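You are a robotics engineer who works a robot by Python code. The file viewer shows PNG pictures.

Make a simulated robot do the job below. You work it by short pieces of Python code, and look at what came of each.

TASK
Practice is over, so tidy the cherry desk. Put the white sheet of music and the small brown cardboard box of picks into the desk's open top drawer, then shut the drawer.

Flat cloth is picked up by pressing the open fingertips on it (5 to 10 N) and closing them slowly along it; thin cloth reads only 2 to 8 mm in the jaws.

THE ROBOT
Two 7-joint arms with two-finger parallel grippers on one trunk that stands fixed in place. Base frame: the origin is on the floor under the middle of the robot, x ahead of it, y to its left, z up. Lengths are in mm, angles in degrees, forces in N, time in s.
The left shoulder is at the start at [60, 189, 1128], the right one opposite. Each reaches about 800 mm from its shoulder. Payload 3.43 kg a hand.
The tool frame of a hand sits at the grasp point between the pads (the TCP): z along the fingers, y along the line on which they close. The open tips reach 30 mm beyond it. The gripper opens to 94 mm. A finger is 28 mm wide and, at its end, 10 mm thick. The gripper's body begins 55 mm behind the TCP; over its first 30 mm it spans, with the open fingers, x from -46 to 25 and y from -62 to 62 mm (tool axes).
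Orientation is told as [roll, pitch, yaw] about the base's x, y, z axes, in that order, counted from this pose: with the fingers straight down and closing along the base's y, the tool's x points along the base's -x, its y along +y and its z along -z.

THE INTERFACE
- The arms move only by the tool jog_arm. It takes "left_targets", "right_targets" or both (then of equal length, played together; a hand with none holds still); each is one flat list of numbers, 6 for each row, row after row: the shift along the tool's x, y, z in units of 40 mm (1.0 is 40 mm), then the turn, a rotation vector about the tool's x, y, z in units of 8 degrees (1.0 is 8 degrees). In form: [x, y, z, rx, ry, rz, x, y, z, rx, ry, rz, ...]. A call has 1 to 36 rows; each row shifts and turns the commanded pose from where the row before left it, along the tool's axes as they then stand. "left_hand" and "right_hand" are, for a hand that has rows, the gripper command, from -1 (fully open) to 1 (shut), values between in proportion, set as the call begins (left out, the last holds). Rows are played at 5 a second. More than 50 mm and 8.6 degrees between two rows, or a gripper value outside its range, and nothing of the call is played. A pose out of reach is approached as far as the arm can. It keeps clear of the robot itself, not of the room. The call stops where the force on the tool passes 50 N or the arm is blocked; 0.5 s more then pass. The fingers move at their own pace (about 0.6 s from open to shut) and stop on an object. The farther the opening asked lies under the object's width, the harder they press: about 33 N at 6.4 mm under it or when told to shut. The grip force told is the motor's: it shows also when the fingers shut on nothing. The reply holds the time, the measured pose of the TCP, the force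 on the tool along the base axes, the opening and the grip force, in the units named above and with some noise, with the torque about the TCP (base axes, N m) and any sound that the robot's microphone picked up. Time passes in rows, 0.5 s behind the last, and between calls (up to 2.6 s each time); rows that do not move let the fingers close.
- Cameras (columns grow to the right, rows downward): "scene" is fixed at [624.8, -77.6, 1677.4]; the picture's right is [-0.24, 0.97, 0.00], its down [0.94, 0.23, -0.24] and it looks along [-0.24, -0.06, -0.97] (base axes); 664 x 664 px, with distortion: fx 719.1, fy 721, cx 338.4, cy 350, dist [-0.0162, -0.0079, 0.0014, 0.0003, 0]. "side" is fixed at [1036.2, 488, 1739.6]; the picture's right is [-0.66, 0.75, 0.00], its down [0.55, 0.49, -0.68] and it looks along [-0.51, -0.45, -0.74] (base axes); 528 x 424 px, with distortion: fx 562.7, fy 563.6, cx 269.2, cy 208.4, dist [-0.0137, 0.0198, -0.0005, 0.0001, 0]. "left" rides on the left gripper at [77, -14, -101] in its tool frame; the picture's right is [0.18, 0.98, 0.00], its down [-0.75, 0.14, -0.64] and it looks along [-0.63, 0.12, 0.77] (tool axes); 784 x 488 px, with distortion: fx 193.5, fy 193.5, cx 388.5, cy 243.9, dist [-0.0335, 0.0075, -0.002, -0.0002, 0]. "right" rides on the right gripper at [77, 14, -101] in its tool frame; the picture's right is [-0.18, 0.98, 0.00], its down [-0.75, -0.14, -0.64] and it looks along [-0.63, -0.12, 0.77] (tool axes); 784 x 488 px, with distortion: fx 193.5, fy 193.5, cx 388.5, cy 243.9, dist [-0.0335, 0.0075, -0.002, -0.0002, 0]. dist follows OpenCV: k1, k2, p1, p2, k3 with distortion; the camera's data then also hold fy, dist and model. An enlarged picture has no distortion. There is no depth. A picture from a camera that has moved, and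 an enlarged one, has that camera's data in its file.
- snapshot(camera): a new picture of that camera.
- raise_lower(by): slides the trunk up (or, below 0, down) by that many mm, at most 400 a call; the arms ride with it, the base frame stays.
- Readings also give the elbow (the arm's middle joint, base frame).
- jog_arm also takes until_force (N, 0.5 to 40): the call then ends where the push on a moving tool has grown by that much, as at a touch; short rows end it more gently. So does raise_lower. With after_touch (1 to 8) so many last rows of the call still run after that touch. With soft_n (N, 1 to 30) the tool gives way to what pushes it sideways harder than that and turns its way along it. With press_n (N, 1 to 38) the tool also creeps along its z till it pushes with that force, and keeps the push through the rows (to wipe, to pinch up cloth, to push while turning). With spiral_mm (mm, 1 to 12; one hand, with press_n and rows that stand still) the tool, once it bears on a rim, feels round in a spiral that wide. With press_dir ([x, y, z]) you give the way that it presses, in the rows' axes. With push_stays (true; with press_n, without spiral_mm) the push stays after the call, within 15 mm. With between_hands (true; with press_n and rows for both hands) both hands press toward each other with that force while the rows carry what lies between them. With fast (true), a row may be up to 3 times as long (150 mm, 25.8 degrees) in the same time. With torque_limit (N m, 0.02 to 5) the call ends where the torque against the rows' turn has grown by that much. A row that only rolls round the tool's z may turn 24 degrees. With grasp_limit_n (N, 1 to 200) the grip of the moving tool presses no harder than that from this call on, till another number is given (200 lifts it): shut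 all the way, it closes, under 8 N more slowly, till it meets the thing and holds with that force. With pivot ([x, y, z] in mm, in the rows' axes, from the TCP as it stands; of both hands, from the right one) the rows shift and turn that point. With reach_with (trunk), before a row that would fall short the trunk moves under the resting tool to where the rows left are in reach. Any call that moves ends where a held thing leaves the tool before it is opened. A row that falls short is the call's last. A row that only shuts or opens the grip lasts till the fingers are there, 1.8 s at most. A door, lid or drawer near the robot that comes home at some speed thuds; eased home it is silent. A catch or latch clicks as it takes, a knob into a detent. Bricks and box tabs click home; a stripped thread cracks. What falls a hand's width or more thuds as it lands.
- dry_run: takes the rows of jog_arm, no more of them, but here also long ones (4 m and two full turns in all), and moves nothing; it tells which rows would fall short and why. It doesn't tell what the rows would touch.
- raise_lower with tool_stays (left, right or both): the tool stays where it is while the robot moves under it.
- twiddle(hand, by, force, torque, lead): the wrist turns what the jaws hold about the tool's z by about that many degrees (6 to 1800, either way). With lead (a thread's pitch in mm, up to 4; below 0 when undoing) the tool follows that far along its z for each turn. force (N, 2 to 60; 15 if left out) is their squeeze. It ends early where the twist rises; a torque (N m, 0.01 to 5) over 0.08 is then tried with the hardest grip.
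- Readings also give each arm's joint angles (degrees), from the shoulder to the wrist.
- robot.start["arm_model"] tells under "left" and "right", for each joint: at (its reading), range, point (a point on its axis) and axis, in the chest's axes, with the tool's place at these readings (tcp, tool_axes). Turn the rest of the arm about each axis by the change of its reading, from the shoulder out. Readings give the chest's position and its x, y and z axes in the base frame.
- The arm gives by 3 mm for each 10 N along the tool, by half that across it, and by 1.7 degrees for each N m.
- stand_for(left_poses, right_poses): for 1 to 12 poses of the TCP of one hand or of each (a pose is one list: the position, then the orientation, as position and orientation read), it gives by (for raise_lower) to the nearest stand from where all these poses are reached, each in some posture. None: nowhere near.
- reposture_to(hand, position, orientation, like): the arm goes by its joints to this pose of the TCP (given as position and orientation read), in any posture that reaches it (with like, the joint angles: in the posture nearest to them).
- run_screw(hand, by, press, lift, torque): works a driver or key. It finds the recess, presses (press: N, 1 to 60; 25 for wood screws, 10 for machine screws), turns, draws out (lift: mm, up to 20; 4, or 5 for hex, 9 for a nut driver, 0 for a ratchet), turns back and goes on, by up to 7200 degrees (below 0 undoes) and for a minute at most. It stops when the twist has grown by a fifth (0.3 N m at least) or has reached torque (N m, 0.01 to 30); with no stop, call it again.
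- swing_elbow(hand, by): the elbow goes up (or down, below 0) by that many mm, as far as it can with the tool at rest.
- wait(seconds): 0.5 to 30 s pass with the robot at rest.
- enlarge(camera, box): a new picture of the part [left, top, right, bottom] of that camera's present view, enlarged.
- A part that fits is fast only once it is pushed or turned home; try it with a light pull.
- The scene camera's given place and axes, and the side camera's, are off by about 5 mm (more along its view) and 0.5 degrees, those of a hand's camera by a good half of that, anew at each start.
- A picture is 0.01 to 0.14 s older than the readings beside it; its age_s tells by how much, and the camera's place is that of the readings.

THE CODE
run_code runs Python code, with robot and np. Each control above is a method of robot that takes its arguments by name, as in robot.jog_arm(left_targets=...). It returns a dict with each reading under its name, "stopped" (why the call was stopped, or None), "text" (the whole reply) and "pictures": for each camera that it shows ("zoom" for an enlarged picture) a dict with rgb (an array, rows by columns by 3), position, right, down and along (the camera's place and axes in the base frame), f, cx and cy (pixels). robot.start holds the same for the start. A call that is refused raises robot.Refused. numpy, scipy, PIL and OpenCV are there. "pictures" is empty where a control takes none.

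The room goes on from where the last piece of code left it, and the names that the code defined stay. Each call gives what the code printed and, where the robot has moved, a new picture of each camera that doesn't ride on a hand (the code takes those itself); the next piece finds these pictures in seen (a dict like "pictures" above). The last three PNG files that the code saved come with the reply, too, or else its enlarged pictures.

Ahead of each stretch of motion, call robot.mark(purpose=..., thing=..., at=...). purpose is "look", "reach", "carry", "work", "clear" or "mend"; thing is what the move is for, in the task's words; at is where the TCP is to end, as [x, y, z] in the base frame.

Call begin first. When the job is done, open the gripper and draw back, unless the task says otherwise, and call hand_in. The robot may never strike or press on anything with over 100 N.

Request:
begin()

```text
The code runs in /workdir/runs/start0.
time_s: 0.0
left_position: [505.1, 150.0, 1024.1]
left_orientation: [0.1, 0.0, -0.1]
left_ft_force: [-1.1, -0.5, 1.0]
left_ft_torque: [-0.01, 0.0, 0.0]
left_width: 94.3
left_finger_force: 0.1
left_joint angles: [-5.0, 32.1, 5.3, 90.2, 0.0, 52.4, 5.0]
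left_elbow: [269.5, 171.4, 1369.8]
right_position: [400.7, -269.7, 942.1]
right_orientation: [-0.1, 0.1, -0.1]
right_ft_force: [-0.3, -0.3, 0.0]
right_ft_torque: [0.01, -0.02, -0.02]
right_width: 93.7
right_finger_force: 0.1
right_joint angles: [13.4, 10.3, 40.8, 96.3, 0.0, 32.6, -13.5]
right_elbow: [230.4, -228.8, 1358.1]
trunk travel left (down, up): [-700.0, 290.0]
chest position: [1.7, -0.1, 1127.2]
chest axes: [[1.0, 0.0, -0.0018], [0.0, 1.0, 0.0003], [0.0018, -0.0003, 1.0]]
at 0 s; pictures: scene, side
```

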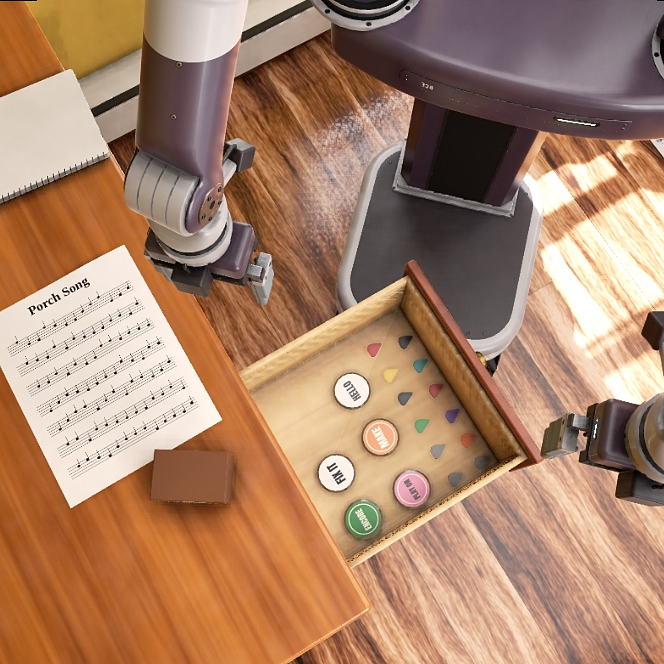

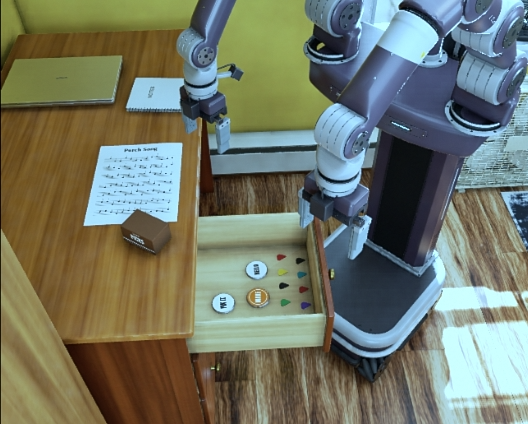

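```python
import numpy as np, cv2
from PIL import Image
S=robot.start
print(S.keys())
for k,v in S['pictures'].items():
    print(k,{a:b for a,b in v.items() if a!='rgb'})
print(S['arm_model'])
def save(p,name,scale=1):
    im=Image.fromarray(np.asarray(p['rgb']).astype('uint8'))
    if scale!=1: im=im.resize((int(im.width*scale),int(im.height*scale)),Image.LANCZOS)
    im.save(name)
z1=robot.enlarge(camera='scene',box=[0,220,300,520])
z2=robot.enlarge(camera='side',box=[60,120,220,280])
z3=robot.enlarge(camera='side',box=[170,190,370,390])
for i,z in enumerate([z1,z2,z3]):
    p=z['pictures']['zoom']; print({a:b for a,b in p.items() if a!='rgb'},p['rgb'].shape)
    save(p,f'z{i}.png')
```

```text
dict_keys(['stopped', 'text', 'time_s', 'left_position', 'left_orientation', 'left_ft_force', 'left_ft_torque', 'left_width', 'left_finger_force', 'left_joint angles', 'left_elbow', 'right_position', 'right_orientation', 'right_ft_force', 'right_ft_torque', 'right_width', 'right_finger_force', 'right_joint angles', 'right_elbow', 'trunk travel left (down, up)', 'chest position', 'chest axes', 'pictures', 'arm_model'])
scene {'position': array([ 624.8,  -77.6, 1677.4]), 'right': array([-0.2417,  0.9703,  0.    ]), 'down': array([ 0.9409,  0.2344, -0.2446]), 'along': array([-0.2373, -0.0591, -0.9696]), 'f': 719.1, 'cx': 338.4, 'cy': 350.0, 'fy': 721.0, 'dist': array([-0.0162, -0.0079,  0.0014,  0.0003,  0.    ]), 'model': 'radial', 'age_s': 0.05}
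right {'position': array([ 324.4, -256.5, 1043.4]), 'right': array([0.1831, 0.983 , 0.0023]), 'down': array([ 0.7535, -0.1419,  0.6421]), 'along': array([ 0.6315, -0.1158, -0.7667]), 'f': 193.5, 'cx': 388.5, 'cy': 243.9, 'fy': 193.5, 'dist': array([-0.0335,  0.0075, -0.002 , -0.0002,  0.    ]), 'model': 'radial', 'age_s': 0.032}
left {'position': array([ 426.5,  132.9, 1125.7]), 'right': array([-1.847e-01,  9.828e-01, -2.000e-04]), 'down': array([0.753 , 0.1417, 0.6425]), 'along': array([ 0.6315,  0.1185, -0.7663]), 'f': 193.5, 'cx': 388.5, 'cy': 243.9, 'fy': 193.5, 'dist': array([-0.0335,  0.0075, -0.002 , -0.0002,  0.    ]), 'model': 'radial', 'age_s': 0.029}
side {'position': array([1036.2,  488. , 1739.6]), 'right': array([-0.663 ,  0.7486,  0.    ]), 'down': array([ 0.5515,  0.4884, -0.6762]), 'along': array([-0.5062, -0.4483, -0.7367]), 'f': 562.7, 'cx': 269.2, 'cy': 208.4, 'fy': 563.6, 'dist': array([-0.0137,  0.0198, -0.0005,  0.0001,  0.    ]), 'model': 'radial', 'age_s': 0.026}
{'left': {'at': [-4.96, 32.11, 5.28, 90.17, -0.01, 52.4, 4.96], 'range': [[-129.0, 129.0], [-18.0, 155.0], [-26.0, 95.0], [2.0, 147.0], [-164.0, 164.0], [-115.0, 55.0], [-172.0, 172.0]], 'point': [[58.2, 189.2, -99.6], [58.0, 189.2, 0.4], [141.8, 182.0, 135.1], [265.1, 171.3, 240.4], [354.6, 163.5, 215.3], [500.1, 150.9, 103.4], [500.2, 150.8, 33.4]], 'axis': [[-0.0018, 0.0003, 1.0], [0.0865, 0.9963, -0.0002], [0.0865, 0.9963, -0.0002], [0.0865, 0.9963, -0.0002], [-0.7908, 0.0688, 0.6081], [0.0866, 0.9962, -0.0001], [-0.0026, 0.0003, 1.0]], 'slides': [False, False, False, False, False, False, False], 'tcp': [500.6, 150.8, -101.6], 'tool_axes': [[-1.0, 0.0001, -0.0026], [0.0001, 1.0, -0.0003], [0.0026, -0.0003, -1.0]]}, 'right': {'at': [13.43, 10.33, 40.77, 96.28, 0.03, 32.57, -13.46], 'range':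 [[-129.0, 129.0], [-18.0, 155.0], [-26.0, 95.0], [2.0, 147.0], [-164.0, 164.0], [-115.0, 55.0], [-172.0, 172.0]], 'point': [[58.2, -188.5, -99.4], [58.0, -188.4, 0.6], [85.4, -195.0, 156.8], [226.7, -228.7, 229.8], [300.5, -246.4, 175.7], [397.2, -269.5, 20.9], [397.4, -269.5, -49.1]], 'axis': [[0.0018, -0.0003, -1.0], [0.2323, 0.9727, 0.0001], [0.2323, 0.9727, 0.0001], [0.2323, 0.9727, 0.0001], [0.5257, -0.1255, -0.8413], [0.2327, 0.9726, 0.0003], [0.0025, -0.0003, -1.0]], 'slides': [False, False, False, False, False, False, False], 'tcp': [397.8, -269.5, -184.1], 'tool_axes': [[-1.0, -0.0002, -0.0025], [-0.0002, 1.0, -0.0003], [0.0025, -0.0003, -1.0]]}}
{'position': array([ 624.8,  -77.6, 1677.4]), 'right': array([-0.2417,  0.9703,  0.    ]), 'down': array([ 0.9409,  0.2344, -0.2446]), 'along': array([-0.2373, -0.0591, -0.9696]), 'f': 1581.7, 'cx': 748.4, 'cy': 288.5, 'age_s': 0.05} (664, 664, 3)
{'position': array([1036.2,  488. , 1739.6]), 'right': array([-0.663 ,  0.7486,  0.    ]), 'down': array([ 0.5515,  0.4884, -0.6762]), 'along': array([-0.5062, -0.4483, -0.7367]), 'f': 1494.3, 'cx': 607.5, 'cy': 234.7, 'age_s': 0.026} (425, 528, 3)
{'position': array([1036.2,  488. , 1739.6]), 'right': array([-0.663 ,  0.7486,  0.    ]), 'down': array([ 0.5515,  0.4884, -0.6762]), 'along': array([-0.5062, -0.4483, -0.7367]), 'f': 1195.7, 'cx': 262.2, 'cy': 38.9, 'age_s': 0.026} (425, 528, 3)
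at 0 s; pictures: z0.png, z1.png, z2.png
```

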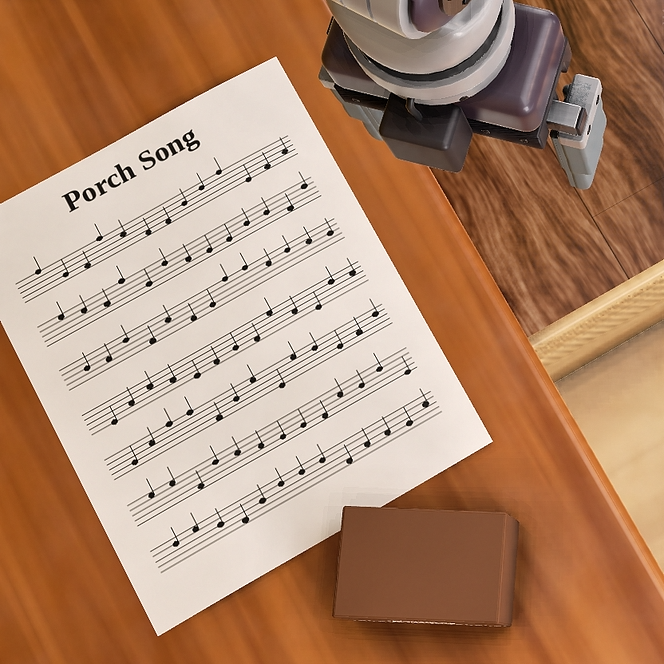

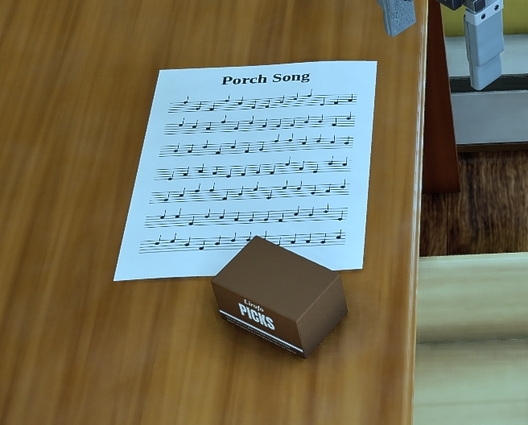

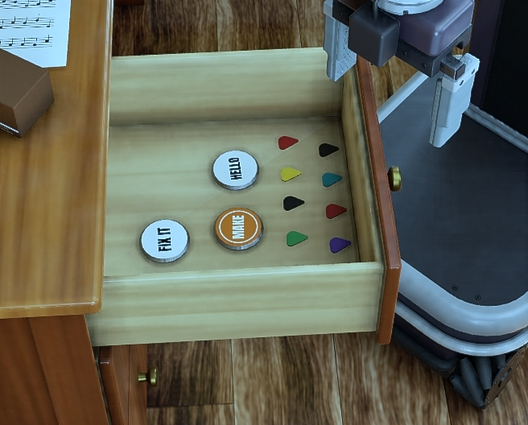

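```python
def ray(p,u,v):
    if 'dist' in p:
        K=np.array([[p['f'],0,p['cx']],[0,p.get('fy',p['f']),p['cy']],[0,0,1.]])
        x,y=cv2.undistortPoints(np.array([[[u,v]]],float),K,np.array(p['dist'],float))[0,0]
    else:
        x=(u-p['cx'])/p['f']; y=(v-p['cy'])/p.get('fy',p['f'])
    d=x*np.array(p['right'])+y*np.array(p['down'])+np.array(p['along'])
    return np.array(p['position'],float),d/np.linalg.norm(d)
def onz(p,u,v,z):
    o,d=ray(p,u,v); return o+d*(z-o[2])/d[2]
def tri(*obs):
    A=np.zeros((3,3));b=np.zeros(3);rs=[]
    for p,u,v in obs:
        o,d=ray(p,u,v);M=np.eye(3)-np.outer(d,d);A+=M;b+=M@o;rs.append((o,M))
    X=np.linalg.solve(A,b)
    return X,[round(float(np.linalg.norm(M@(X-o))),1) for o,M in rs]
def proj(p,X):
    X=np.atleast_2d(np.array(X,float))-np.array(p['position'])
    x=X@p['right']/(X@p['along']);y=X@p['down']/(X@p['along'])
    if 'dist' in p:
        k1,k2,p1,p2,k3=p['dist'];r2=x*x+y*y;f=1+k1*r2+k2*r2**2+k3*r2**3
        x,y=x*f+2*p1*x*y+p2*(r2+2*x*x),y*f+p1*(r2+2*y*y)+2*p2*x*y
    return np.stack([p['cx']+p['f']*x,p['cy']+p.get('fy',p['f'])*y],1)
np.set_printoptions(precision=1,suppress=True)
Z0=z1['pictures']['zoom'];Z1=z2['pictures']['zoom'];Z2=z3['pictures']['zoom']
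for n,a,b in [('sheet TR',(276,57),(377,61)),('sheet BR',(493,441),(362,269)),('sheet BL',(158,636),(114,280)),
 ('box1',(343,506),(257,236)),('box2',(504,512),(340,274)),('box3',(497,626),(297,320)),('box4',(333,616),(210,279))]:
    print(n,tri((Z0,*a),(Z1,*b)))
Z3=robot.enlarge(camera='scene',box=[220,240,570,590])['pictures']['zoom'];save(Z3,'z3.png',1.5)
Z4=robot.enlarge(camera='scene',box=[135,420,255,540])['pictures']['zoom'];save(Z4,'z4.png')
Z5=robot.enlarge(camera='side',box=[105,195,193,266])['pictures']['zoom'];save(Z5,'z5.png',1.5)
```

```text
sheet TR (array([ 316.1, -467.6,  726.5]), [0.5, 0.5])
sheet BR (array([ 522.4, -260.9,  734.1]), [0.4, 0.4])
sheet BL (array([ 678.3, -417.1,  734.5]), [1.8, 1.8])
box1 (array([ 582.6, -322.5,  782.4]), [1.5, 1.5])
box2 (array([ 564.6, -233.6,  784.3]), [0.8, 0.8])
box3 (array([ 625. , -218.3,  790.5]), [1.8, 1.8])
box4 (array([ 642.5, -308.5,  788. ]), [0.7, 0.7])
at 0 s; pictures: z3.png, z4.png, z5.png
```

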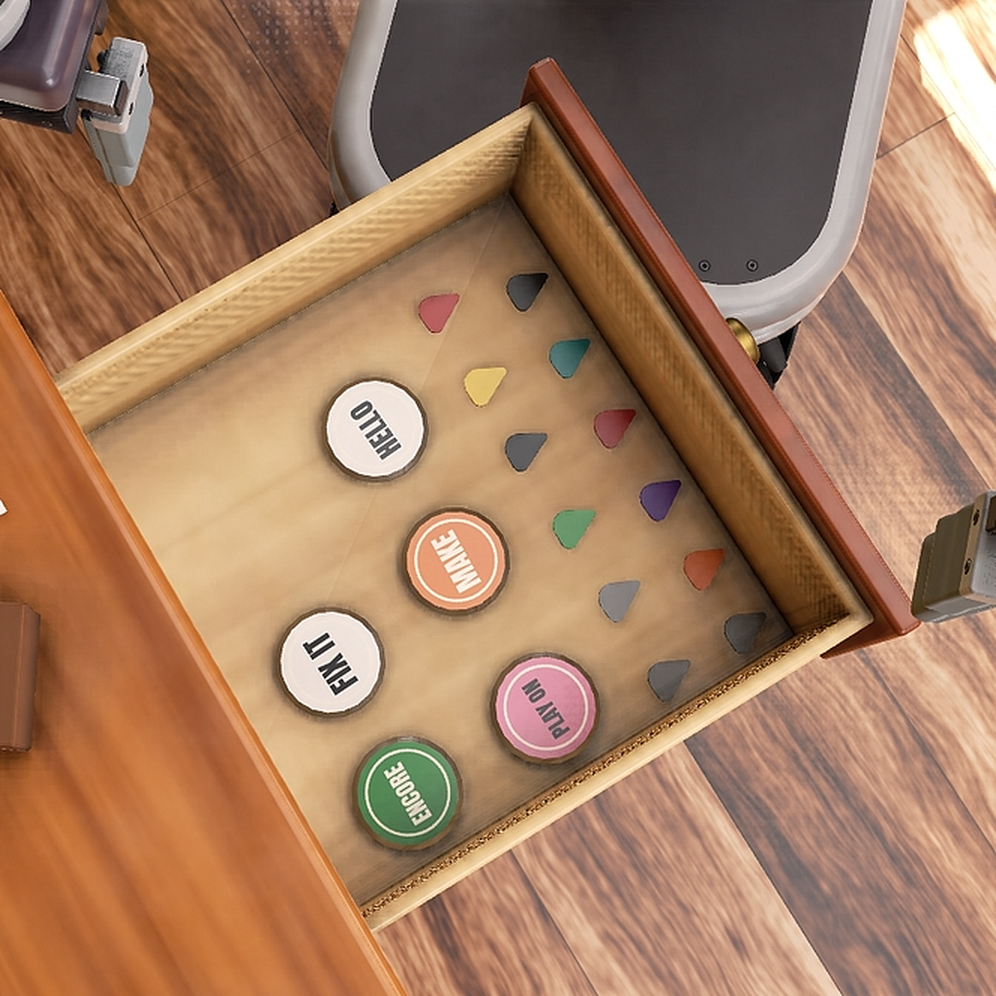

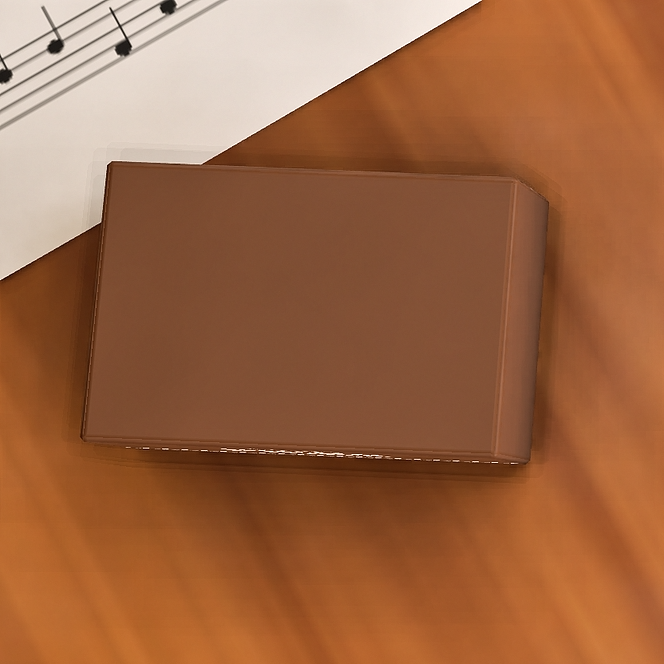

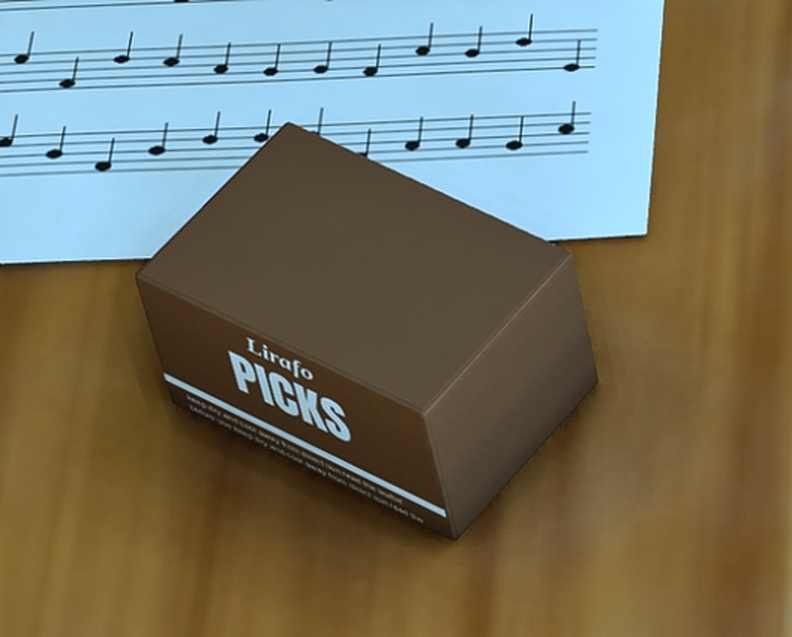

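```python
def s3(u,v): return (Z3,u/1.5,v/1.5)
pts=[('HELLO',s3(375,428),(234,169)),('MAKE',s3(455,560),(238,228)),('FIXIT',s3(331,660),(164,240)),
('red',s3(438,311),(287,143)),('black',s3(526,290),(328,150)),('green',s3(572,527),(296,239)),('purple',s3(659,499),(339,245)),
('floor corner far',s3(510,192),(341,117)),
('top corner near inner',s3(848,617),(379,263)),
('front top near outer',s3(918,625),(400,263)),
('knob',s3(742,338),(396,179)),
]
for n,a,b in pts: print(n,tri(a,(Z2,*b)))
SC=S['pictures']['scene'];SD=S['pictures']['side']
print('desk corner',tri((SC,370,607),(SD,193,336)))
for k in ['left','right']:
    p=robot.snapshot(camera=k)['pictures'][k]; save(p,k+'.png',1.5)
    globals()['H0'+k]=p
```

```text
HELLO (array([ 411.7, -109.6,  565.8]), [0.9, 0.9])
MAKE (array([471.5, -49.5, 565.3]), [0.2, 0.2])
FIXIT (array([ 540.3, -102.1,  565.7]), [0.4, 0.4])
red (array([336. , -90.8, 559.5]), [0.2, 0.2])
black (array([312.2, -45.1, 561.5]), [0.2, 0.2])
green (array([437.3,   9.2, 562.2]), [0.6, 0.6])
purple (array([410.9,  52.1, 563.2]), [0.3, 0.3])
floor corner far (array([257.5, -67.3, 557.6]), [0.9, 0.9])
top corner near inner (array([466.6, 139.9, 683.5]), [2.5, 2.5])
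front top near outer (array([467.6, 165.6, 712.7]), [1.5, 1.5])
knob (array([329.6,  68.8, 624.7]), [1.8, 1.8])
desk corner (array([703.3, -16. , 719.5]), [1.2, 1.2])
at 0 s; pictures: left.png, right.png
```

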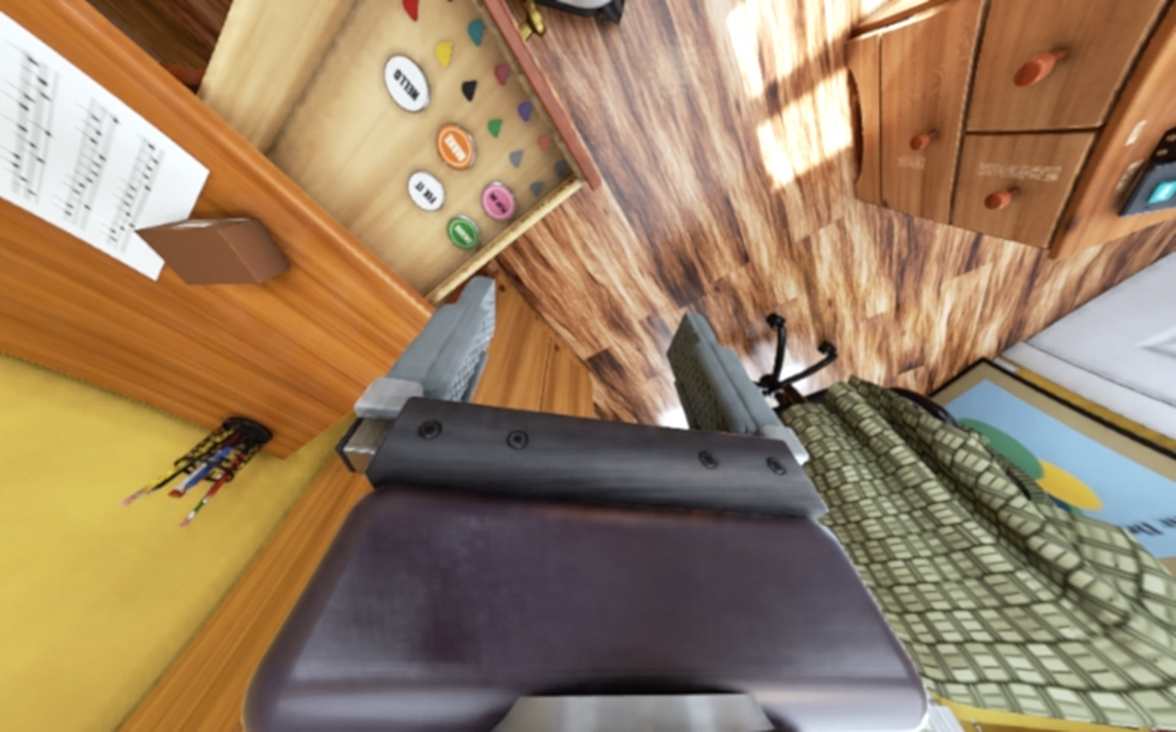

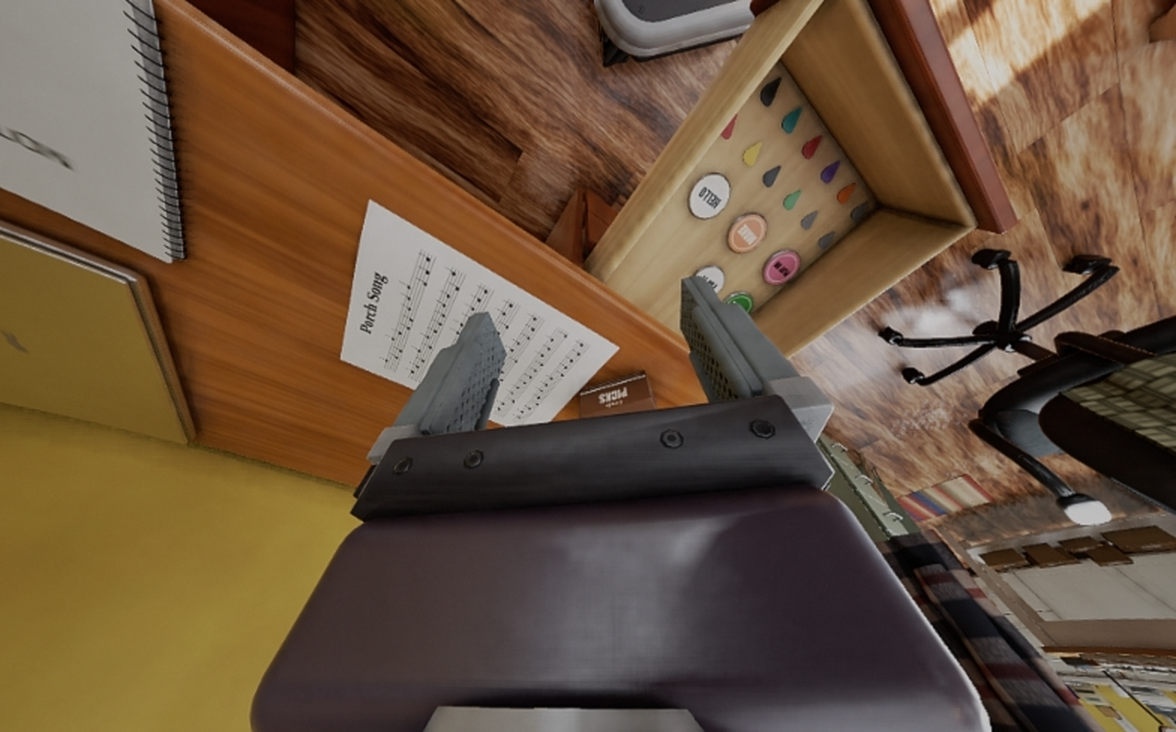

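```python
R1=robot.enlarge(camera='right',box=[210,110,450,290])['pictures']['zoom'];save(R1,'r1.png',1.5)
R2=robot.enlarge(camera='right',box=[370,0,690,250])['pictures']['zoom'];save(R2,'r2.png',1.5)
L1=robot.enlarge(camera='left',box=[80,0,420,220])['pictures']['zoom'];save(L1,'l1.png',1.5)
print(R1['rgb'].shape,R2['rgb'].shape,L1['rgb'].shape)
```

```text
(488, 784, 3) (488, 784, 3) (488, 784, 3)
at 0 s; pictures: r1.png, r2.png, l1.png
```

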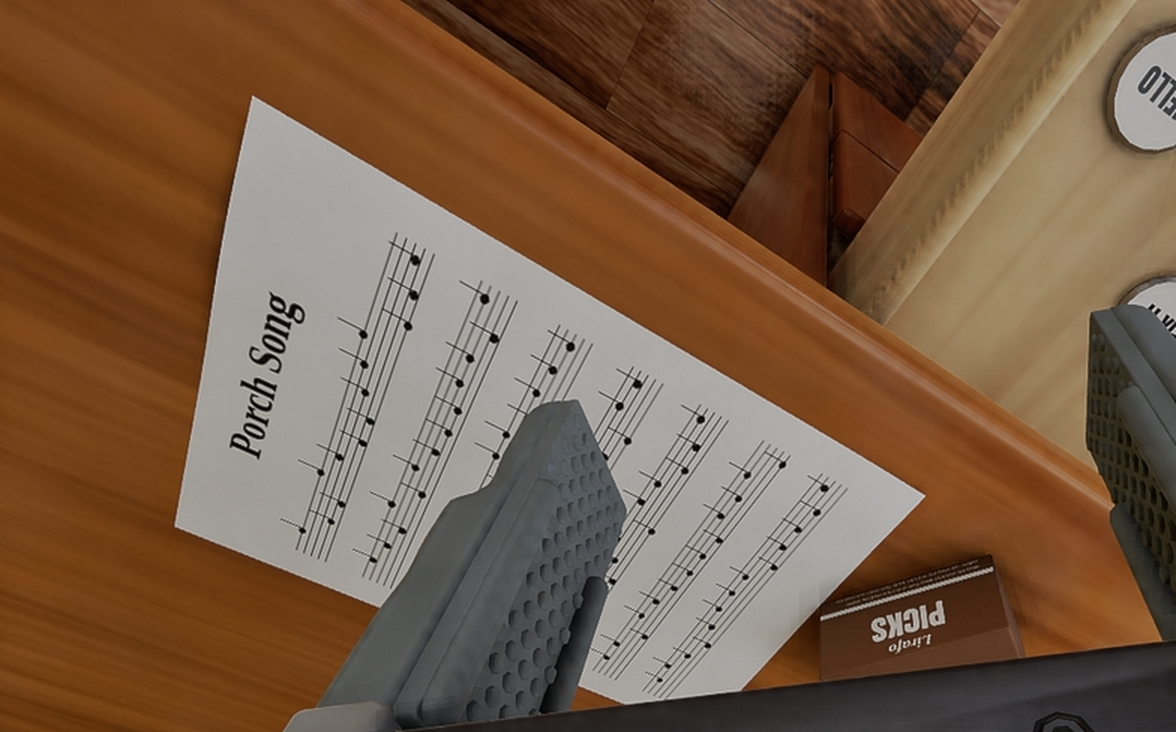

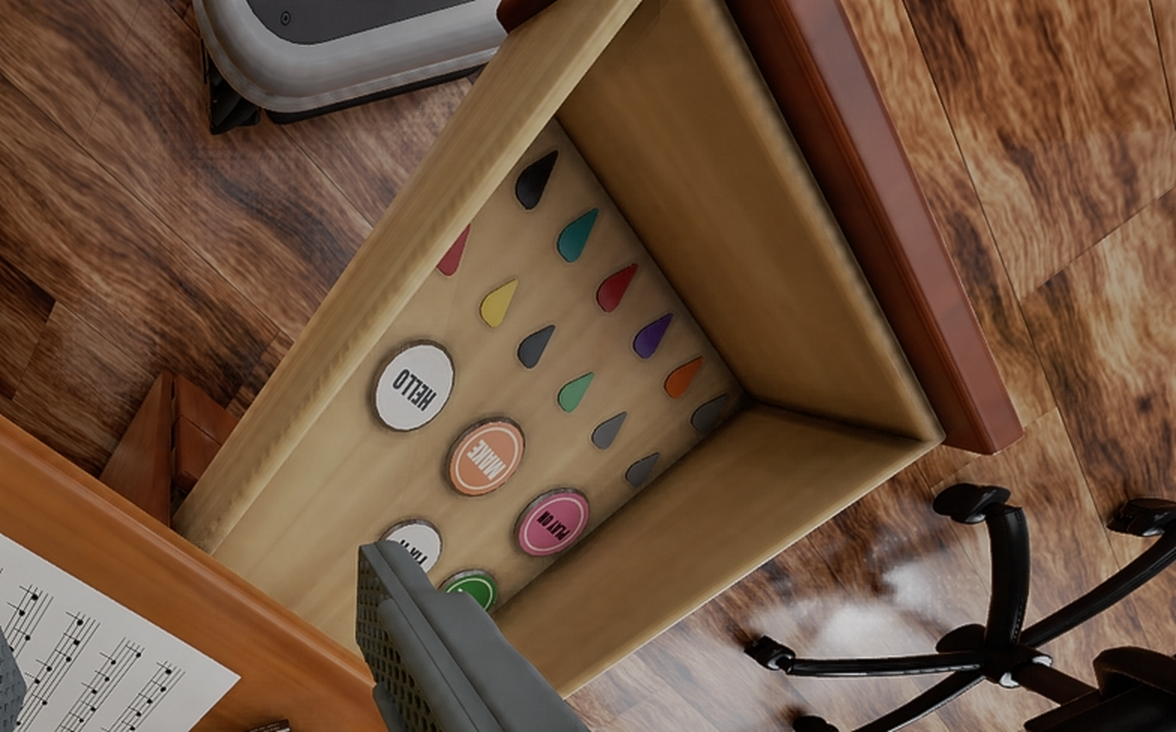

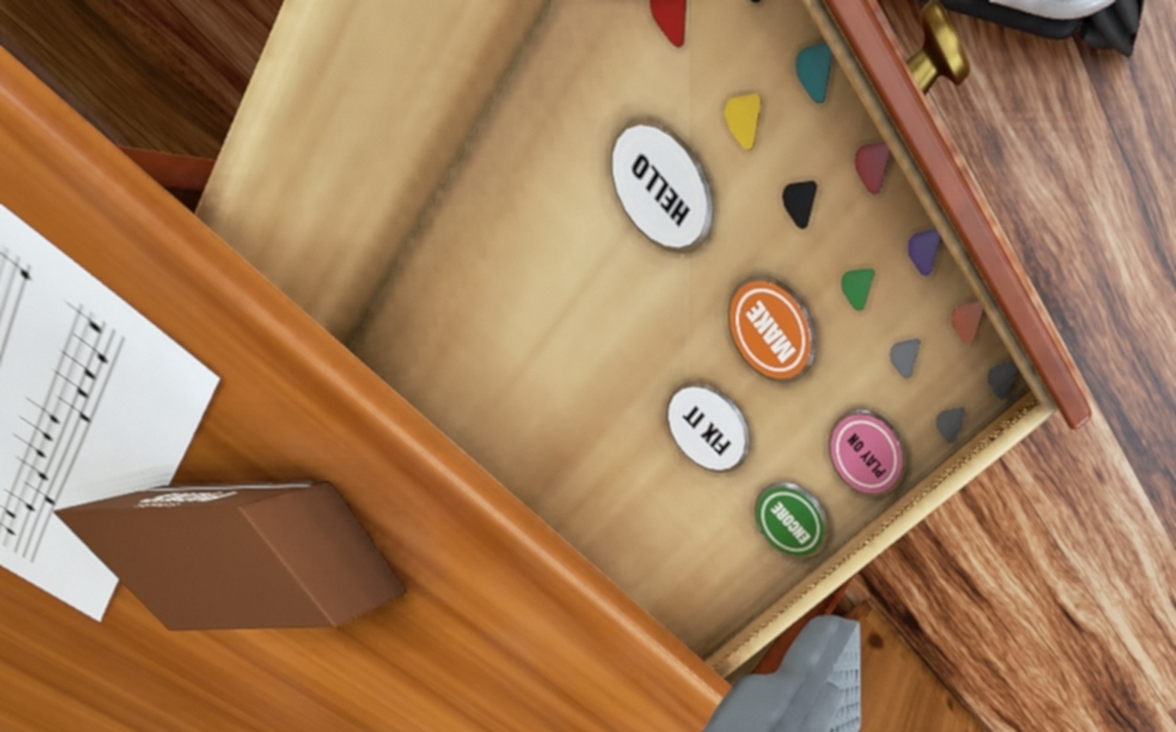

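```python
from scipy.optimize import least_squares
from scipy.spatial.transform import Rotation as Rot
def o(p,cam,u,v,s=1): return (cam,p,u/s,v/s)
OB={
'sTR':[o(Z0,'sc',276,57),o(Z1,'sd',377,61),o(R1,'r',252,96,1.5)],
'sTL':[o(Z1,'sd',160,69.5),o(R1,'r',175,526,1.5)],
'sBR':[o(Z0,'sc',493,441),o(Z1,'sd',362,269),o(R1,'r',925,495,1.5),o(L1,'l',220,379,1.5)],
'sBL':[o(Z0,'sc',158,636),o(Z1,'sd',114,280),o(L1,'l',100,621,1.5)],
'b1':[o(Z4,'sc',108,162),o(Z5,'sd',288,122,1.5),o(L1,'l',55,512,1.5)],
'b2':[o(Z4,'sc',516,178),o(Z5,'sd',571,253,1.5),o(L1,'l',240,504,1.5)],
'b3':[o(Z4,'sc',494,455),o(Z5,'sd',425,413,1.5),o(L1,'l',333,627,1.5)],
'b4':[o(Z4,'sc',81,439),o(Z5,'sd',136,275,1.5),o(L1,'l',170,630,1.5)],
'b2low':[o(Z4,'sc',549,202),o(Z5,'sd',598,381,1.5),o(L1,'l',329,482,1.5),o(R1,'r',991,555,1.5)],
'b3low':[o(Z4,'sc',529,463),o(Z5,'sd',456,541,1.5),o(L1,'l',406,592,1.5)],
'HELLO':[o(Z3,'sc',375,428,1.5),o(Z2,'sd',234,169),o(R2,'r',414,385,1.5),o(L1,'l',660,186,1.5)],
'MAKE':[o(Z3,'sc',455,560,1.5),o(Z2,'sd',238,228),o(R2,'r',487,457,1.5),o(L1,'l',769,329,1.5)],
'FIX':[o(Z3,'sc',331,660,1.5),o(Z2,'sd',164,240),o(L1,'l',707,428,1.5)],
'PLAY':[o(Z3,'sc',545,706,1.5),o(R2,'r',553,522,1.5),o(L1,'l',866,452,1.5)],
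'ENC':[o(Z3,'sc',407,791,1.5),o(L1,'l',789,519,1.5)],
'green':[o(Z3,'sc',572,527,1.5),o(Z2,'sd',296,239),o(R2,'r',574,392,1.5),o(L1,'l',857,287,1.5)],
'yellow':[o(Z3,'sc',483,385,1.5),o(Z2,'sd',290,174),o(R2,'r',498,304,1.5),o(L1,'l',743,117,1.5)],
'purple':[o(Z3,'sc',659,499,1.5),o(Z2,'sd',339,245),o(R2,'r',652,337,1.5),o(L1,'l',924,250,1.5)],
'floorA':[o(Z3,'sc',510,192,1.5),o(Z2,'sd',341,117)],
'floorB':[o(Z3,'sc',794,636,1.5),o(R2,'r',750,397,1.5)],
'topBout':[o(Z3,'sc',873,620,1.5),o(R2,'r',944,438,1.5),o(L1,'l',1056,408,1.5)],
'frontB':[o(Z3,'sc',920,624,1.5),o(R2,'r',1024,436,1.5),o(L1,'l',1091,417,1.5)],
}
cams=['sc','sd','r','l'];sig={'sc':(5,.5),'sd':(5,.5),'r':(3,.3),'l':(3,.3)}
def corr(p,c):
    q=dict(p);Rm=Rot.from_rotvec(np.radians(c[3:])).as_matrix()
    q['position']=np.array(p['position'])+c[:3]
    for k in ['right','down','along']: q[k]=Rm@np.array(p[k])
    return q
names=list(OB)
X0=np.array([tri(*[ob[1:] for ob in OB[n]])[0] for n in names])
def res(x):
    C={c:x[6*i:6*i+6] for i,c in enumerate(cams)};P=x[24:].reshape(-1,3);r=[]
    for c in cams: r+=list(C[c][:3]/sig[c][0])+list(C[c][3:]/sig[c][1])
    for n,X in zip(names,P):
        for c,p,u,v in OB[n]:
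            oo,d=ray(corr(p,C[c]),u,v);e=(X-oo)-d*(d@(X-oo));r+=list(e/0.8)
    zz=[P[names.index(n)][2] for n in ['sTR','sTL','sBR','sBL','b2low','b3low']]
    r+=list((np.array(zz)-np.mean(zz))/0.7)
    return np.array(r)
sol=least_squares(res,np.r_[np.zeros(24),X0.ravel()],loss='soft_l1')
CC={c:sol.x[6*i:6*i+6] for i,c in enumerate(cams)};PT=dict(zip(names,sol.x[24:].reshape(-1,3)))
np.set_printoptions(precision=2)
print(CC);np.set_printoptions(precision=1)
for n in names: print(n,PT[n],tri(*[(corr(p,CC[c]),u,v) for c,p,u,v in OB[n]])[1])
for a,b in [('sTR','sTL'),('sTR','sBR'),('sBR','sBL'),('sTL','sBL'),('b1','b2'),('b2','b3'),('b3','b4'),('b4','b1'),('floorA','floorB')]:
    d=PT[b]-PT[a];print(a,b,np.linalg.norm(d).round(1),np.degrees(np.arctan2(d[1],d[0])).round(1))
```

```text
{'sc': array([ 1.86, -0.7 ,  0.2 ,  0.31, -0.29,  0.16]), 'sd': array([ 0.34, -3.12, -0.3 , -0.29,  0.17,  0.12]), 'r': array([-0.29,  0.24, -0.15, -0.38,  0.11,  0.1 ]), 'l': array([-0.46,  1.02,  0.19,  0.08, -0.14, -0.07])}
sTR [ 337.  -447.6  763.8] [0.1, 0.1, 0.1]
sTL [ 488.7 -599.3  763.8] [0.1, 0.1]
sBR [ 533.5 -251.3  763.7] [0.5, 0.1, 0.3, 0.3]
sBL [ 685.2 -402.7  763.8] [0.3, 0.3, 0.2]
b1 [ 592.4 -310.8  811.8] [0.3, 0.2, 0.4]
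b2 [ 573.7 -224.7  810.4] [0.4, 0.7, 0.4]
b3 [ 631.5 -211.9  812.6] [0.2, 0.3, 0.1]
b4 [ 649.7 -298.5  812. ] [0.2, 0.2, 0.0]
b2low [ 574.4 -223.8  763.9] [0.4, 0.2, 0.3, 0.3]
b3low [ 631.6 -211.6  763.9] [0.0, 0.3, 0.3]
HELLO [ 425.2 -103.7  599.8] [0.4, 1.6, 0.9, 0.3]
MAKE [483.7 -45.4 600.5] [0.2, 0.9, 0.8, 0.6]
FIX [551.  -96.5 600. ] [0.8, 0.7, 0.2]
PLAY [545.7  17.3 599.8] [0.2, 0.1, 0.1]
ENC [604.7 -42.4 600.1] [0.5, 0.5]
green [450.5  11.  595.7] [0.2, 0.9, 0.4, 0.4]
yellow [386.9 -52.4 596.7] [0.4, 0.7, 0.7, 0.4]
purple [424.7  52.9 596.5] [0.3, 0.6, 0.5, 0.2]
floorA [276.7 -63.1 593.7] [0.3, 0.3]
floorB [477.7 137.2 593.1] [0.2, 0.2]
topBout [478.  147.6 712.5] [0.4, 0.2, 0.2]
frontB [476.6 166.  729.8] [0.7, 0.4, 0.4]
sTR sTL 214.5 -45.0
sTR sBR 277.7 45.0
sBR sBL 214.3 -44.9
sTL sBL 278.0 45.0
b1 b2 88.0 102.3
b2 b3 59.3 12.5
b3 b4 88.5 -78.1
b4 b1 58.6 -167.9
floorA floorB 283.8 44.9
at 0 s; pictures: none, as the robot has not moved
```

```python
U=np.array([1,1,0])/2**.5;N=np.array([-1,1,0])/2**.5;ZZ=np.array([0,0,1.])
def D(X): X=np.array(X,float);return np.array([X@U,X@N,X[2]])
def W(a,b,z): return a*U+b*N+z*ZZ
for n in names: print(n,D(PT[n]))
sc=lambda p:corr(p,CC['sc']);sd=lambda p:corr(p,CC['sd']);rr=lambda p:corr(p,CC['r']);ll=lambda p:corr(p,CC['l'])
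print('edge scene',[D(onz(sc(Z0),*q,755)) for q in [(432,170),(528,338),(663,572)]])
print('edge right',[D(onz(rr(R1),q[0]/1.5,q[1]/1.5,752)) for q in [(404,0),(727,217),(1088,470)]])
print('edge left',[D(onz(ll(L1),q[0]/1.5,q[1]/1.5,745)) for q in [(0,45),(195,212),(728,682)]])
print('desk corner',D(onz(sc(SC),370,607,755)),D(tri((sc(SC),370,607),(sd(SD),193,336))[0]))
print('notebook',[D(onz(sc(SC),*q,770)) for q in [(108,155),(72,69),(0,203)]])
print('knob',D(tri((sd(Z2),398,179),(ll(L1),950/1.5,40/1.5))[0]),tri((sd(Z2),398,179),(ll(L1),950/1.5,40/1.5))[1])
print('front A top',D(onz(sc(Z3),550/1.5,58/1.5,730)),D(onz(sc(Z3),530/1.5,69/1.5,730)))
print('wall A top',D(onz(sc(Z3),533/1.5,104/1.5,712)),D(onz(sc(Z3),55/1.5,378/1.5,712)))
print('floor seen from left',[D(onz(ll(L1),q[0]/1.5,q[1]/1.5,594)) for q in [(352,345),(550,0),(560,530),(700,655)]])
Z6=robot.enlarge(camera='side',box=[150,310,270,424])['pictures']['zoom'];save(Z6,'z6.png',1.5)
R3=robot.enlarge(camera='right',box=[365,235,445,285])['pictures']['zoom'];save(R3,'r3.png')
```

```text
sTR [ -78.2 -554.8  763.8]
sTL [ -78.2 -769.3  763.8]
sBR [ 199.5 -554.9  763.7]
sBL [ 199.8 -769.2  763.8]
b1 [ 199.1 -638.6  811.8]
b2 [ 246.7 -564.6  810.4]
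b3 [ 296.7 -596.4  812.6]
b4 [ 248.3 -670.5  812. ]
b2low [ 247.9 -564.4  763.9]
b3low [ 297.  -596.2  763.9]
HELLO [ 227.3 -374.   599.8]
MAKE [ 309.9 -374.1  600.5]
FIX [ 321.3 -457.8  600. ]
PLAY [ 398.1 -373.6  599.8]
ENC [ 397.6 -457.6  600.1]
green [ 326.4 -310.8  595.7]
yellow [ 236.5 -310.7  596.7]
purple [ 337.7 -263.   596.5]
floorA [ 151.1 -240.3  593.7]
floorB [ 434.8 -240.7  593.1]
topBout [ 442.4 -233.7  712.5]
frontB [ 454.4 -219.6  729.8]
edge scene [array([  32.1, -507. ,  755. ]), array([ 154. , -507.5,  755. ]), array([ 314.2, -507.5,  755. ])]
edge right [array([ -48.8, -505.1,  752. ]), array([  66.4, -504.6,  752. ]), array([ 257.9, -507.7,  752. ])]
edge left [array([ 103.9, -506.2,  745. ]), array([ 162.6, -504.5,  745. ]), array([ 443.5, -505. ,  745. ])]
desk corner [ 490.3 -510.7  755. ] [ 491.4 -510.4  744.8]
notebook [array([-206.8, -513.9,  770. ]), array([-357.5, -497.8,  770. ]), array([-218.2, -673.9,  770. ])]
knob [ 295.3 -195.2  658.2] [0.3, 0.3]
front A top [ 132.3 -218.9  730. ] [ 132.1 -230.5  730. ]
wall A top [ 143.7 -234.   712. ] [ 143.9 -506.8  712. ]
floor seen from left [array([ 152.4, -619.3,  594. ]), array([ 150.4, -360.8,  594. ]), array([ 297.9, -620.1,  594. ]), array([ 430. , -621.3,  594. ])]
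at 0 s; pictures: z6.png, r3.png
```

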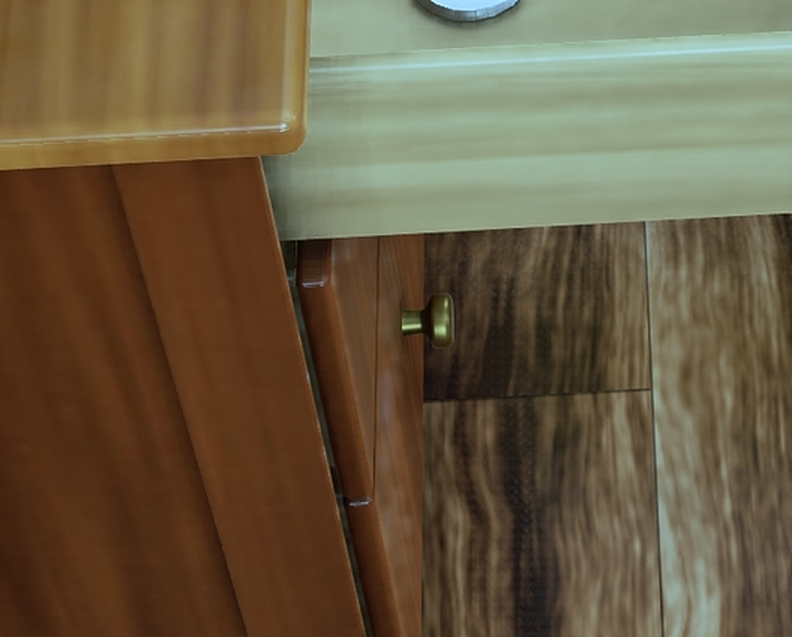

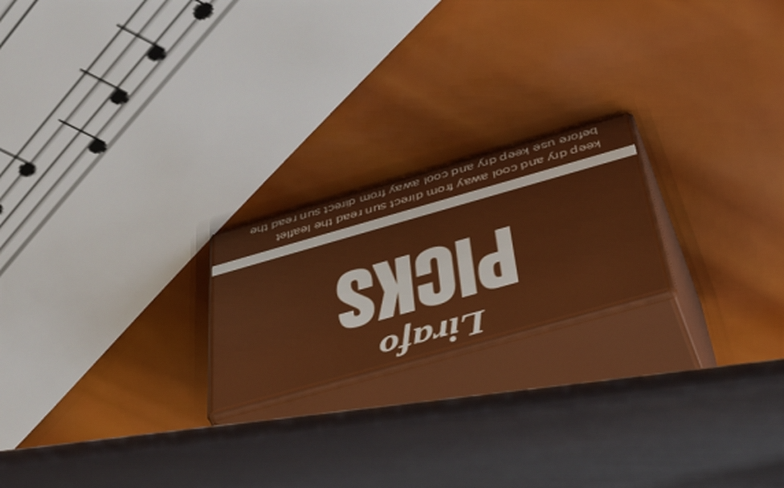

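```python
from scipy.spatial.transform import Slerp
R0=np.diag([-1.,1,-1])
def Rof(ori): return Rot.from_euler('xyz',ori,degrees=True).as_matrix()@R0
def oriof(R): return Rot.from_matrix(R@R0.T).as_euler('xyz',degrees=True)
def Rdown(yaw): return Rof([0,0,yaw])
def Rside(psi,th):   # fingers point along azimuth psi, pitched down by th; tool y points down/back
    d=np.array([np.cos(np.radians(psi)),np.sin(np.radians(psi)),0]);t=np.radians(th)
    z=d*np.cos(t)-ZZ*np.sin(t);y=-d*np.sin(t)-ZZ*np.cos(t)
    return np.stack([np.cross(y,z),y,z],1)
LAST=dict(S)
def pose(h,r=None):
    r=r or LAST;return np.array(r[h+'_position'],float),Rof(r[h+'_orientation'])
def rows_of(start,poses):
    p,R=start;out=[]
    for q,Q in poses:
        out+=list(R.T@(q-p)/40)+list(np.degrees(Rot.from_matrix(R.T@Q).as_rotvec())/8);p,R=q,Q
    return [float(x) for x in out]
def dry(h,poses,start=None):
    r=robot.dry_run(**{h+'_targets':rows_of(start or pose(h),poses)});print(r['text']);return r
def lin(a,b,n):
    sl=Slerp([0,1],Rot.from_matrix([a[1],b[1]]))
    return [(a[0]+(b[0]-a[0])*t,sl(t).as_matrix()) for t in np.arange(1,n+1)/n]
for psi in [-45,-55,-62]:
    Rp=Rside(psi,0);pp=W(15,-440,763);pre=pp-70*Rp[:,2]
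    print('psi',psi,pp,oriof(Rp))
    path=lin(pose('left'),(pre+ZZ*40,Rp),12)+[(pre,Rp),(pp,Rp)]
    path+=lin((pp,Rp),(W(15,-400,830),Rp),2)+lin((W(15,-400,830),Rp),(W(293,-250,850),Rside(-45,20)),6)+lin((W(293,-250,850),Rside(-45,20)),(W(293,-380,720),Rside(-45,32)),4)+lin((W(293,-380,720),Rside(-45,32)),(W(293,-340,640),Rside(-45,75)),5)
    r=dry('left',path)
    print(robot.stand_for(left_poses=[list(map(float,list(pp)+list(oriof(Rp))))])['text'])
print(r.keys())
```

```text
psi -45 [ 321.7 -300.5  763. ] [-90.   0.  45.]
left hand would fall short: row 9, 10, 11, 12, 13, 14, 15, 16, 17, 18, 19, 20, 21, 22, 23, 24 (row 9: joint 3, 5 at its end (1 is at the shoulder); short by 43.0 mm and 8.0 degrees; another posture of the arm reaches the last pose; with reach_with the robot looks for a place from which the rows are in reach)
by: -300.0
psi -55 [ 321.7 -300.5  763. ] [-90.   0.  35.]
left hand would fall short: row 9, 10, 11, 12, 13, 14, 15, 16, 17, 18, 19, 20, 21, 22, 23, 24 (row 9: joint 3, 6 at its end (1 is at the shoulder); short by 18.0 mm and 4.0 degrees; another posture of the arm reaches the last pose; with reach_with the robot looks for a place from which the rows are in reach)
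by: -100.0
psi -62 [ 321.7 -300.5  763. ] [-90.   0.  28.]
left hand would fall short: row 9, 10, 11, 12, 13, 14, 15, 16, 17, 18, 19, 20, 21, 22, 23, 24 (row 9: joint 3, 6 at its end (1 is at the shoulder); short by 14.0 mm and 3.0 degrees; another posture of the arm reaches the last pose; with reach_with the robot looks for a place from which the rows are in reach)
by: -100.0
dict_keys(['stopped', 'text', 'left hand would fall short', 'pictures'])
at 0 s; pictures: scene, side
```

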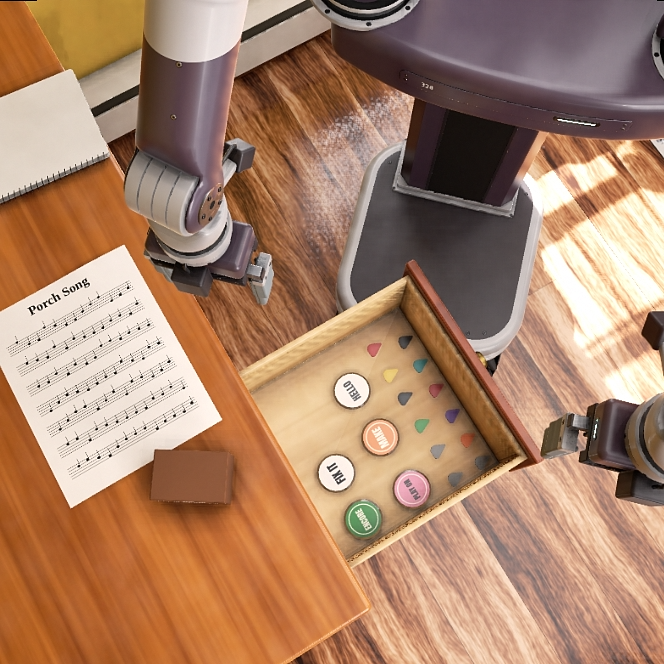

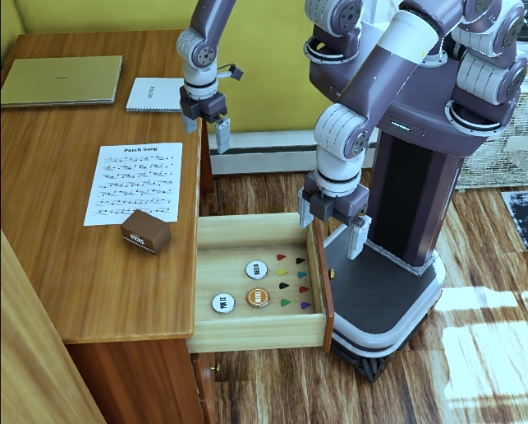

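```python
AM=S['arm_model']
def fk(h,q,chz=None):
    m=AM[h];Rm=np.eye(3);t=np.zeros(3);pts=[]
    for i in range(7):
        p=np.array(m['point'][i]);ax=np.array(m['axis'][i]);pts.append(Rm@p+t)
        Ri=Rot.from_rotvec(ax/np.linalg.norm(ax)*np.radians(q[i]-m['at'][i])).as_matrix()
        t=t+Rm@(p-Ri@p);Rm=Rm@Ri
    ch=np.array([1.7,-0.1,1127.2 if chz is None else chz])
    return Rm@np.array(m['tcp'])+t+ch,Rm@np.array(m['tool_axes']).T,np.array(pts)+ch
def ik(h,p,R,chz,q0,margin=0):
    rg=np.array(AM[h]['range']);mid=rg.mean(1);half=(rg[:,1]-rg[:,0])/2
    def f(q):
        a,B,_=fk(h,q,chz)
        return np.r_[a-p,np.degrees(Rot.from_matrix(B@R.T).as_rotvec())*4,0.5*((q-mid)/half)**3]
    s=least_squares(f,np.clip(q0,rg[:,0]+margin+.1,rg[:,1]-margin-.1),bounds=(rg[:,0]+margin,rg[:,1]-margin))
    return s.x,np.linalg.norm(s.fun[:3]),np.linalg.norm(s.fun[3:6])/4
for dz in [0,-100,-150,-200,-250]:
  for psi in [-45,-55,-62,-70]:
    Rp=Rside(psi,0);pp=W(15,-440,763);pre=pp-70*Rp[:,2]
    q,e,er=ik('left',pre,Rp,1127+dz,[-70,50,40,70,0,-70,90])
    q2,e2,er2=ik('left',pp,Rp,1127+dz,q)
    print(dz,psi,q,round(e,1),round(er,1),q2,round(e2,1),round(er2,1))
```

```text
0 -45 [-77.2  76.3  58.2  40.2  32.3 -85.4  87.2] 0.0 0.0 [-71.3  86.4  38.1  42.6  26.9 -78.4  84.3] 0.0 0.0
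0 -55 [-68.6  74.2  62.4  40.7  13.6 -87.3  89.4] 0.0 0.0 [-65.9  84.2  42.4  42.   11.1 -78.7  87.9] 0.0 0.0
0 -62 [-61.8  73.8  63.1  41.   -0.2 -87.9  90.1] 0.0 0.0 [-61.8  83.8  43.1  42.1  -0.2 -78.9  90.1] 0.0 0.0
0 -70 [-54.1  74.5  61.7  41.1 -15.9 -87.3  90.8] 0.0 0.0 [-57.2  84.6  41.4  42.8 -13.  -79.   92.6] 0.0 0.0
-100 -45 [-77.2  50.1  64.9  61.3  32.2 -86.8  88.1] 0.0 0.0 [-71.3  56.7  58.5  50.1  27.1 -76.7  83.4] 0.0 0.0
-100 -55 [-68.6  48.5  67.   64.1  13.6 -89.5  90. ] 0.0 0.0 [-65.9  55.3  59.8  52.3  11.1 -77.5  87.6] 0.0 0.0
-100 -62 [-61.8  48.2  67.4  64.6  -0.2 -90.2  90.1] 0.0 0.0 [-61.8  55.1  59.9  53.   -0.2 -77.8  90.1] 0.0 0.0
-100 -70 [-54.1  48.8  66.5  64.2 -15.9 -89.4  90.2] 0.0 0.0 [-57.2  55.6  59.   52.8 -13.1 -77.8  92.9] 0.0 0.0
-150 -45 [-77.2  39.3  64.1  72.1  32.3 -86.1  87.6] 0.0 0.0 [-71.3  45.6  59.2  59.6  27.2 -76.   83. ] 0.0 0.0
-150 -55 [-68.5  37.5  66.1  75.   13.5 -88.6  89.7] 0.0 0.0 [-65.9  44.4  59.8  62.4  11.2 -76.9  87.5] 0.0 0.0
-150 -62 [-61.8  37.1  66.5  75.6  -0.2 -89.2  90.1] 0.0 0.0 [-61.8  44.3  59.7  63.2  -0.2 -77.2  90.1] 0.0 0.0
-150 -70 [-54.1  37.8  65.6  75.1 -15.9 -88.5  90.5] 0.0 0.0 [-57.2  44.9  59.   63.  -13.2 -77.1  93.1] 0.0 0.0
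-200 -45 [-77.2  29.7  61.5  82.1  32.3 -84.2  86.5] 0.0 0.0 [-71.3  36.4  57.2  69.2  27.4 -74.5  82.2] 0.0 0.0
-200 -55 [-68.5  27.7  63.2  85.3  13.5 -86.3  89.2] 0.0 0.0 [-65.9  35.3  57.4  72.2  11.2 -75.1  87.2] 0.0 0.0
-200 -62 [-61.7  27.4  63.5  86.   -0.3 -86.9  90.1] 0.0 0.0 [-61.8  35.2  57.2  73.1  -0.2 -75.4  90.1] 0.0 0.0
-200 -70 [-54.   28.2  62.6  85.4 -16.  -86.3  91.1] 0.0 0.0 [-57.2  35.9  56.3  72.9 -13.3 -75.4  93.5] 0.0 0.0
-250 -45 [-77.1  23.2  54.1  93.5  32.5 -82.1  85.1] 0.0 0.0 [-71.3  30.1  50.3  80.3  27.6 -72.7  81.3] 0.0 0.0
-250 -55 [-68.5  21.1  55.7  96.8  13.6 -83.7  88.6] 0.0 0.0 [-65.8  29.4  49.7  83.8  11.3 -73.3  86.8] 0.0 0.0
-250 -62 [-61.7  20.8  56.   97.5  -0.3 -84.2  90.1] 0.0 0.0 [-61.8  29.6  49.   85.   -0.2 -73.6  90.1] 0.0 0.0
-250 -70 [-54.   21.8  54.8  97.1 -16.1 -83.9  91.8] 0.0 0.0 [-57.2  30.8  47.5  85.3 -13.4 -73.9  93.8] 0.0 0.0
at 0 s; pictures: none, as the robot has not moved
```

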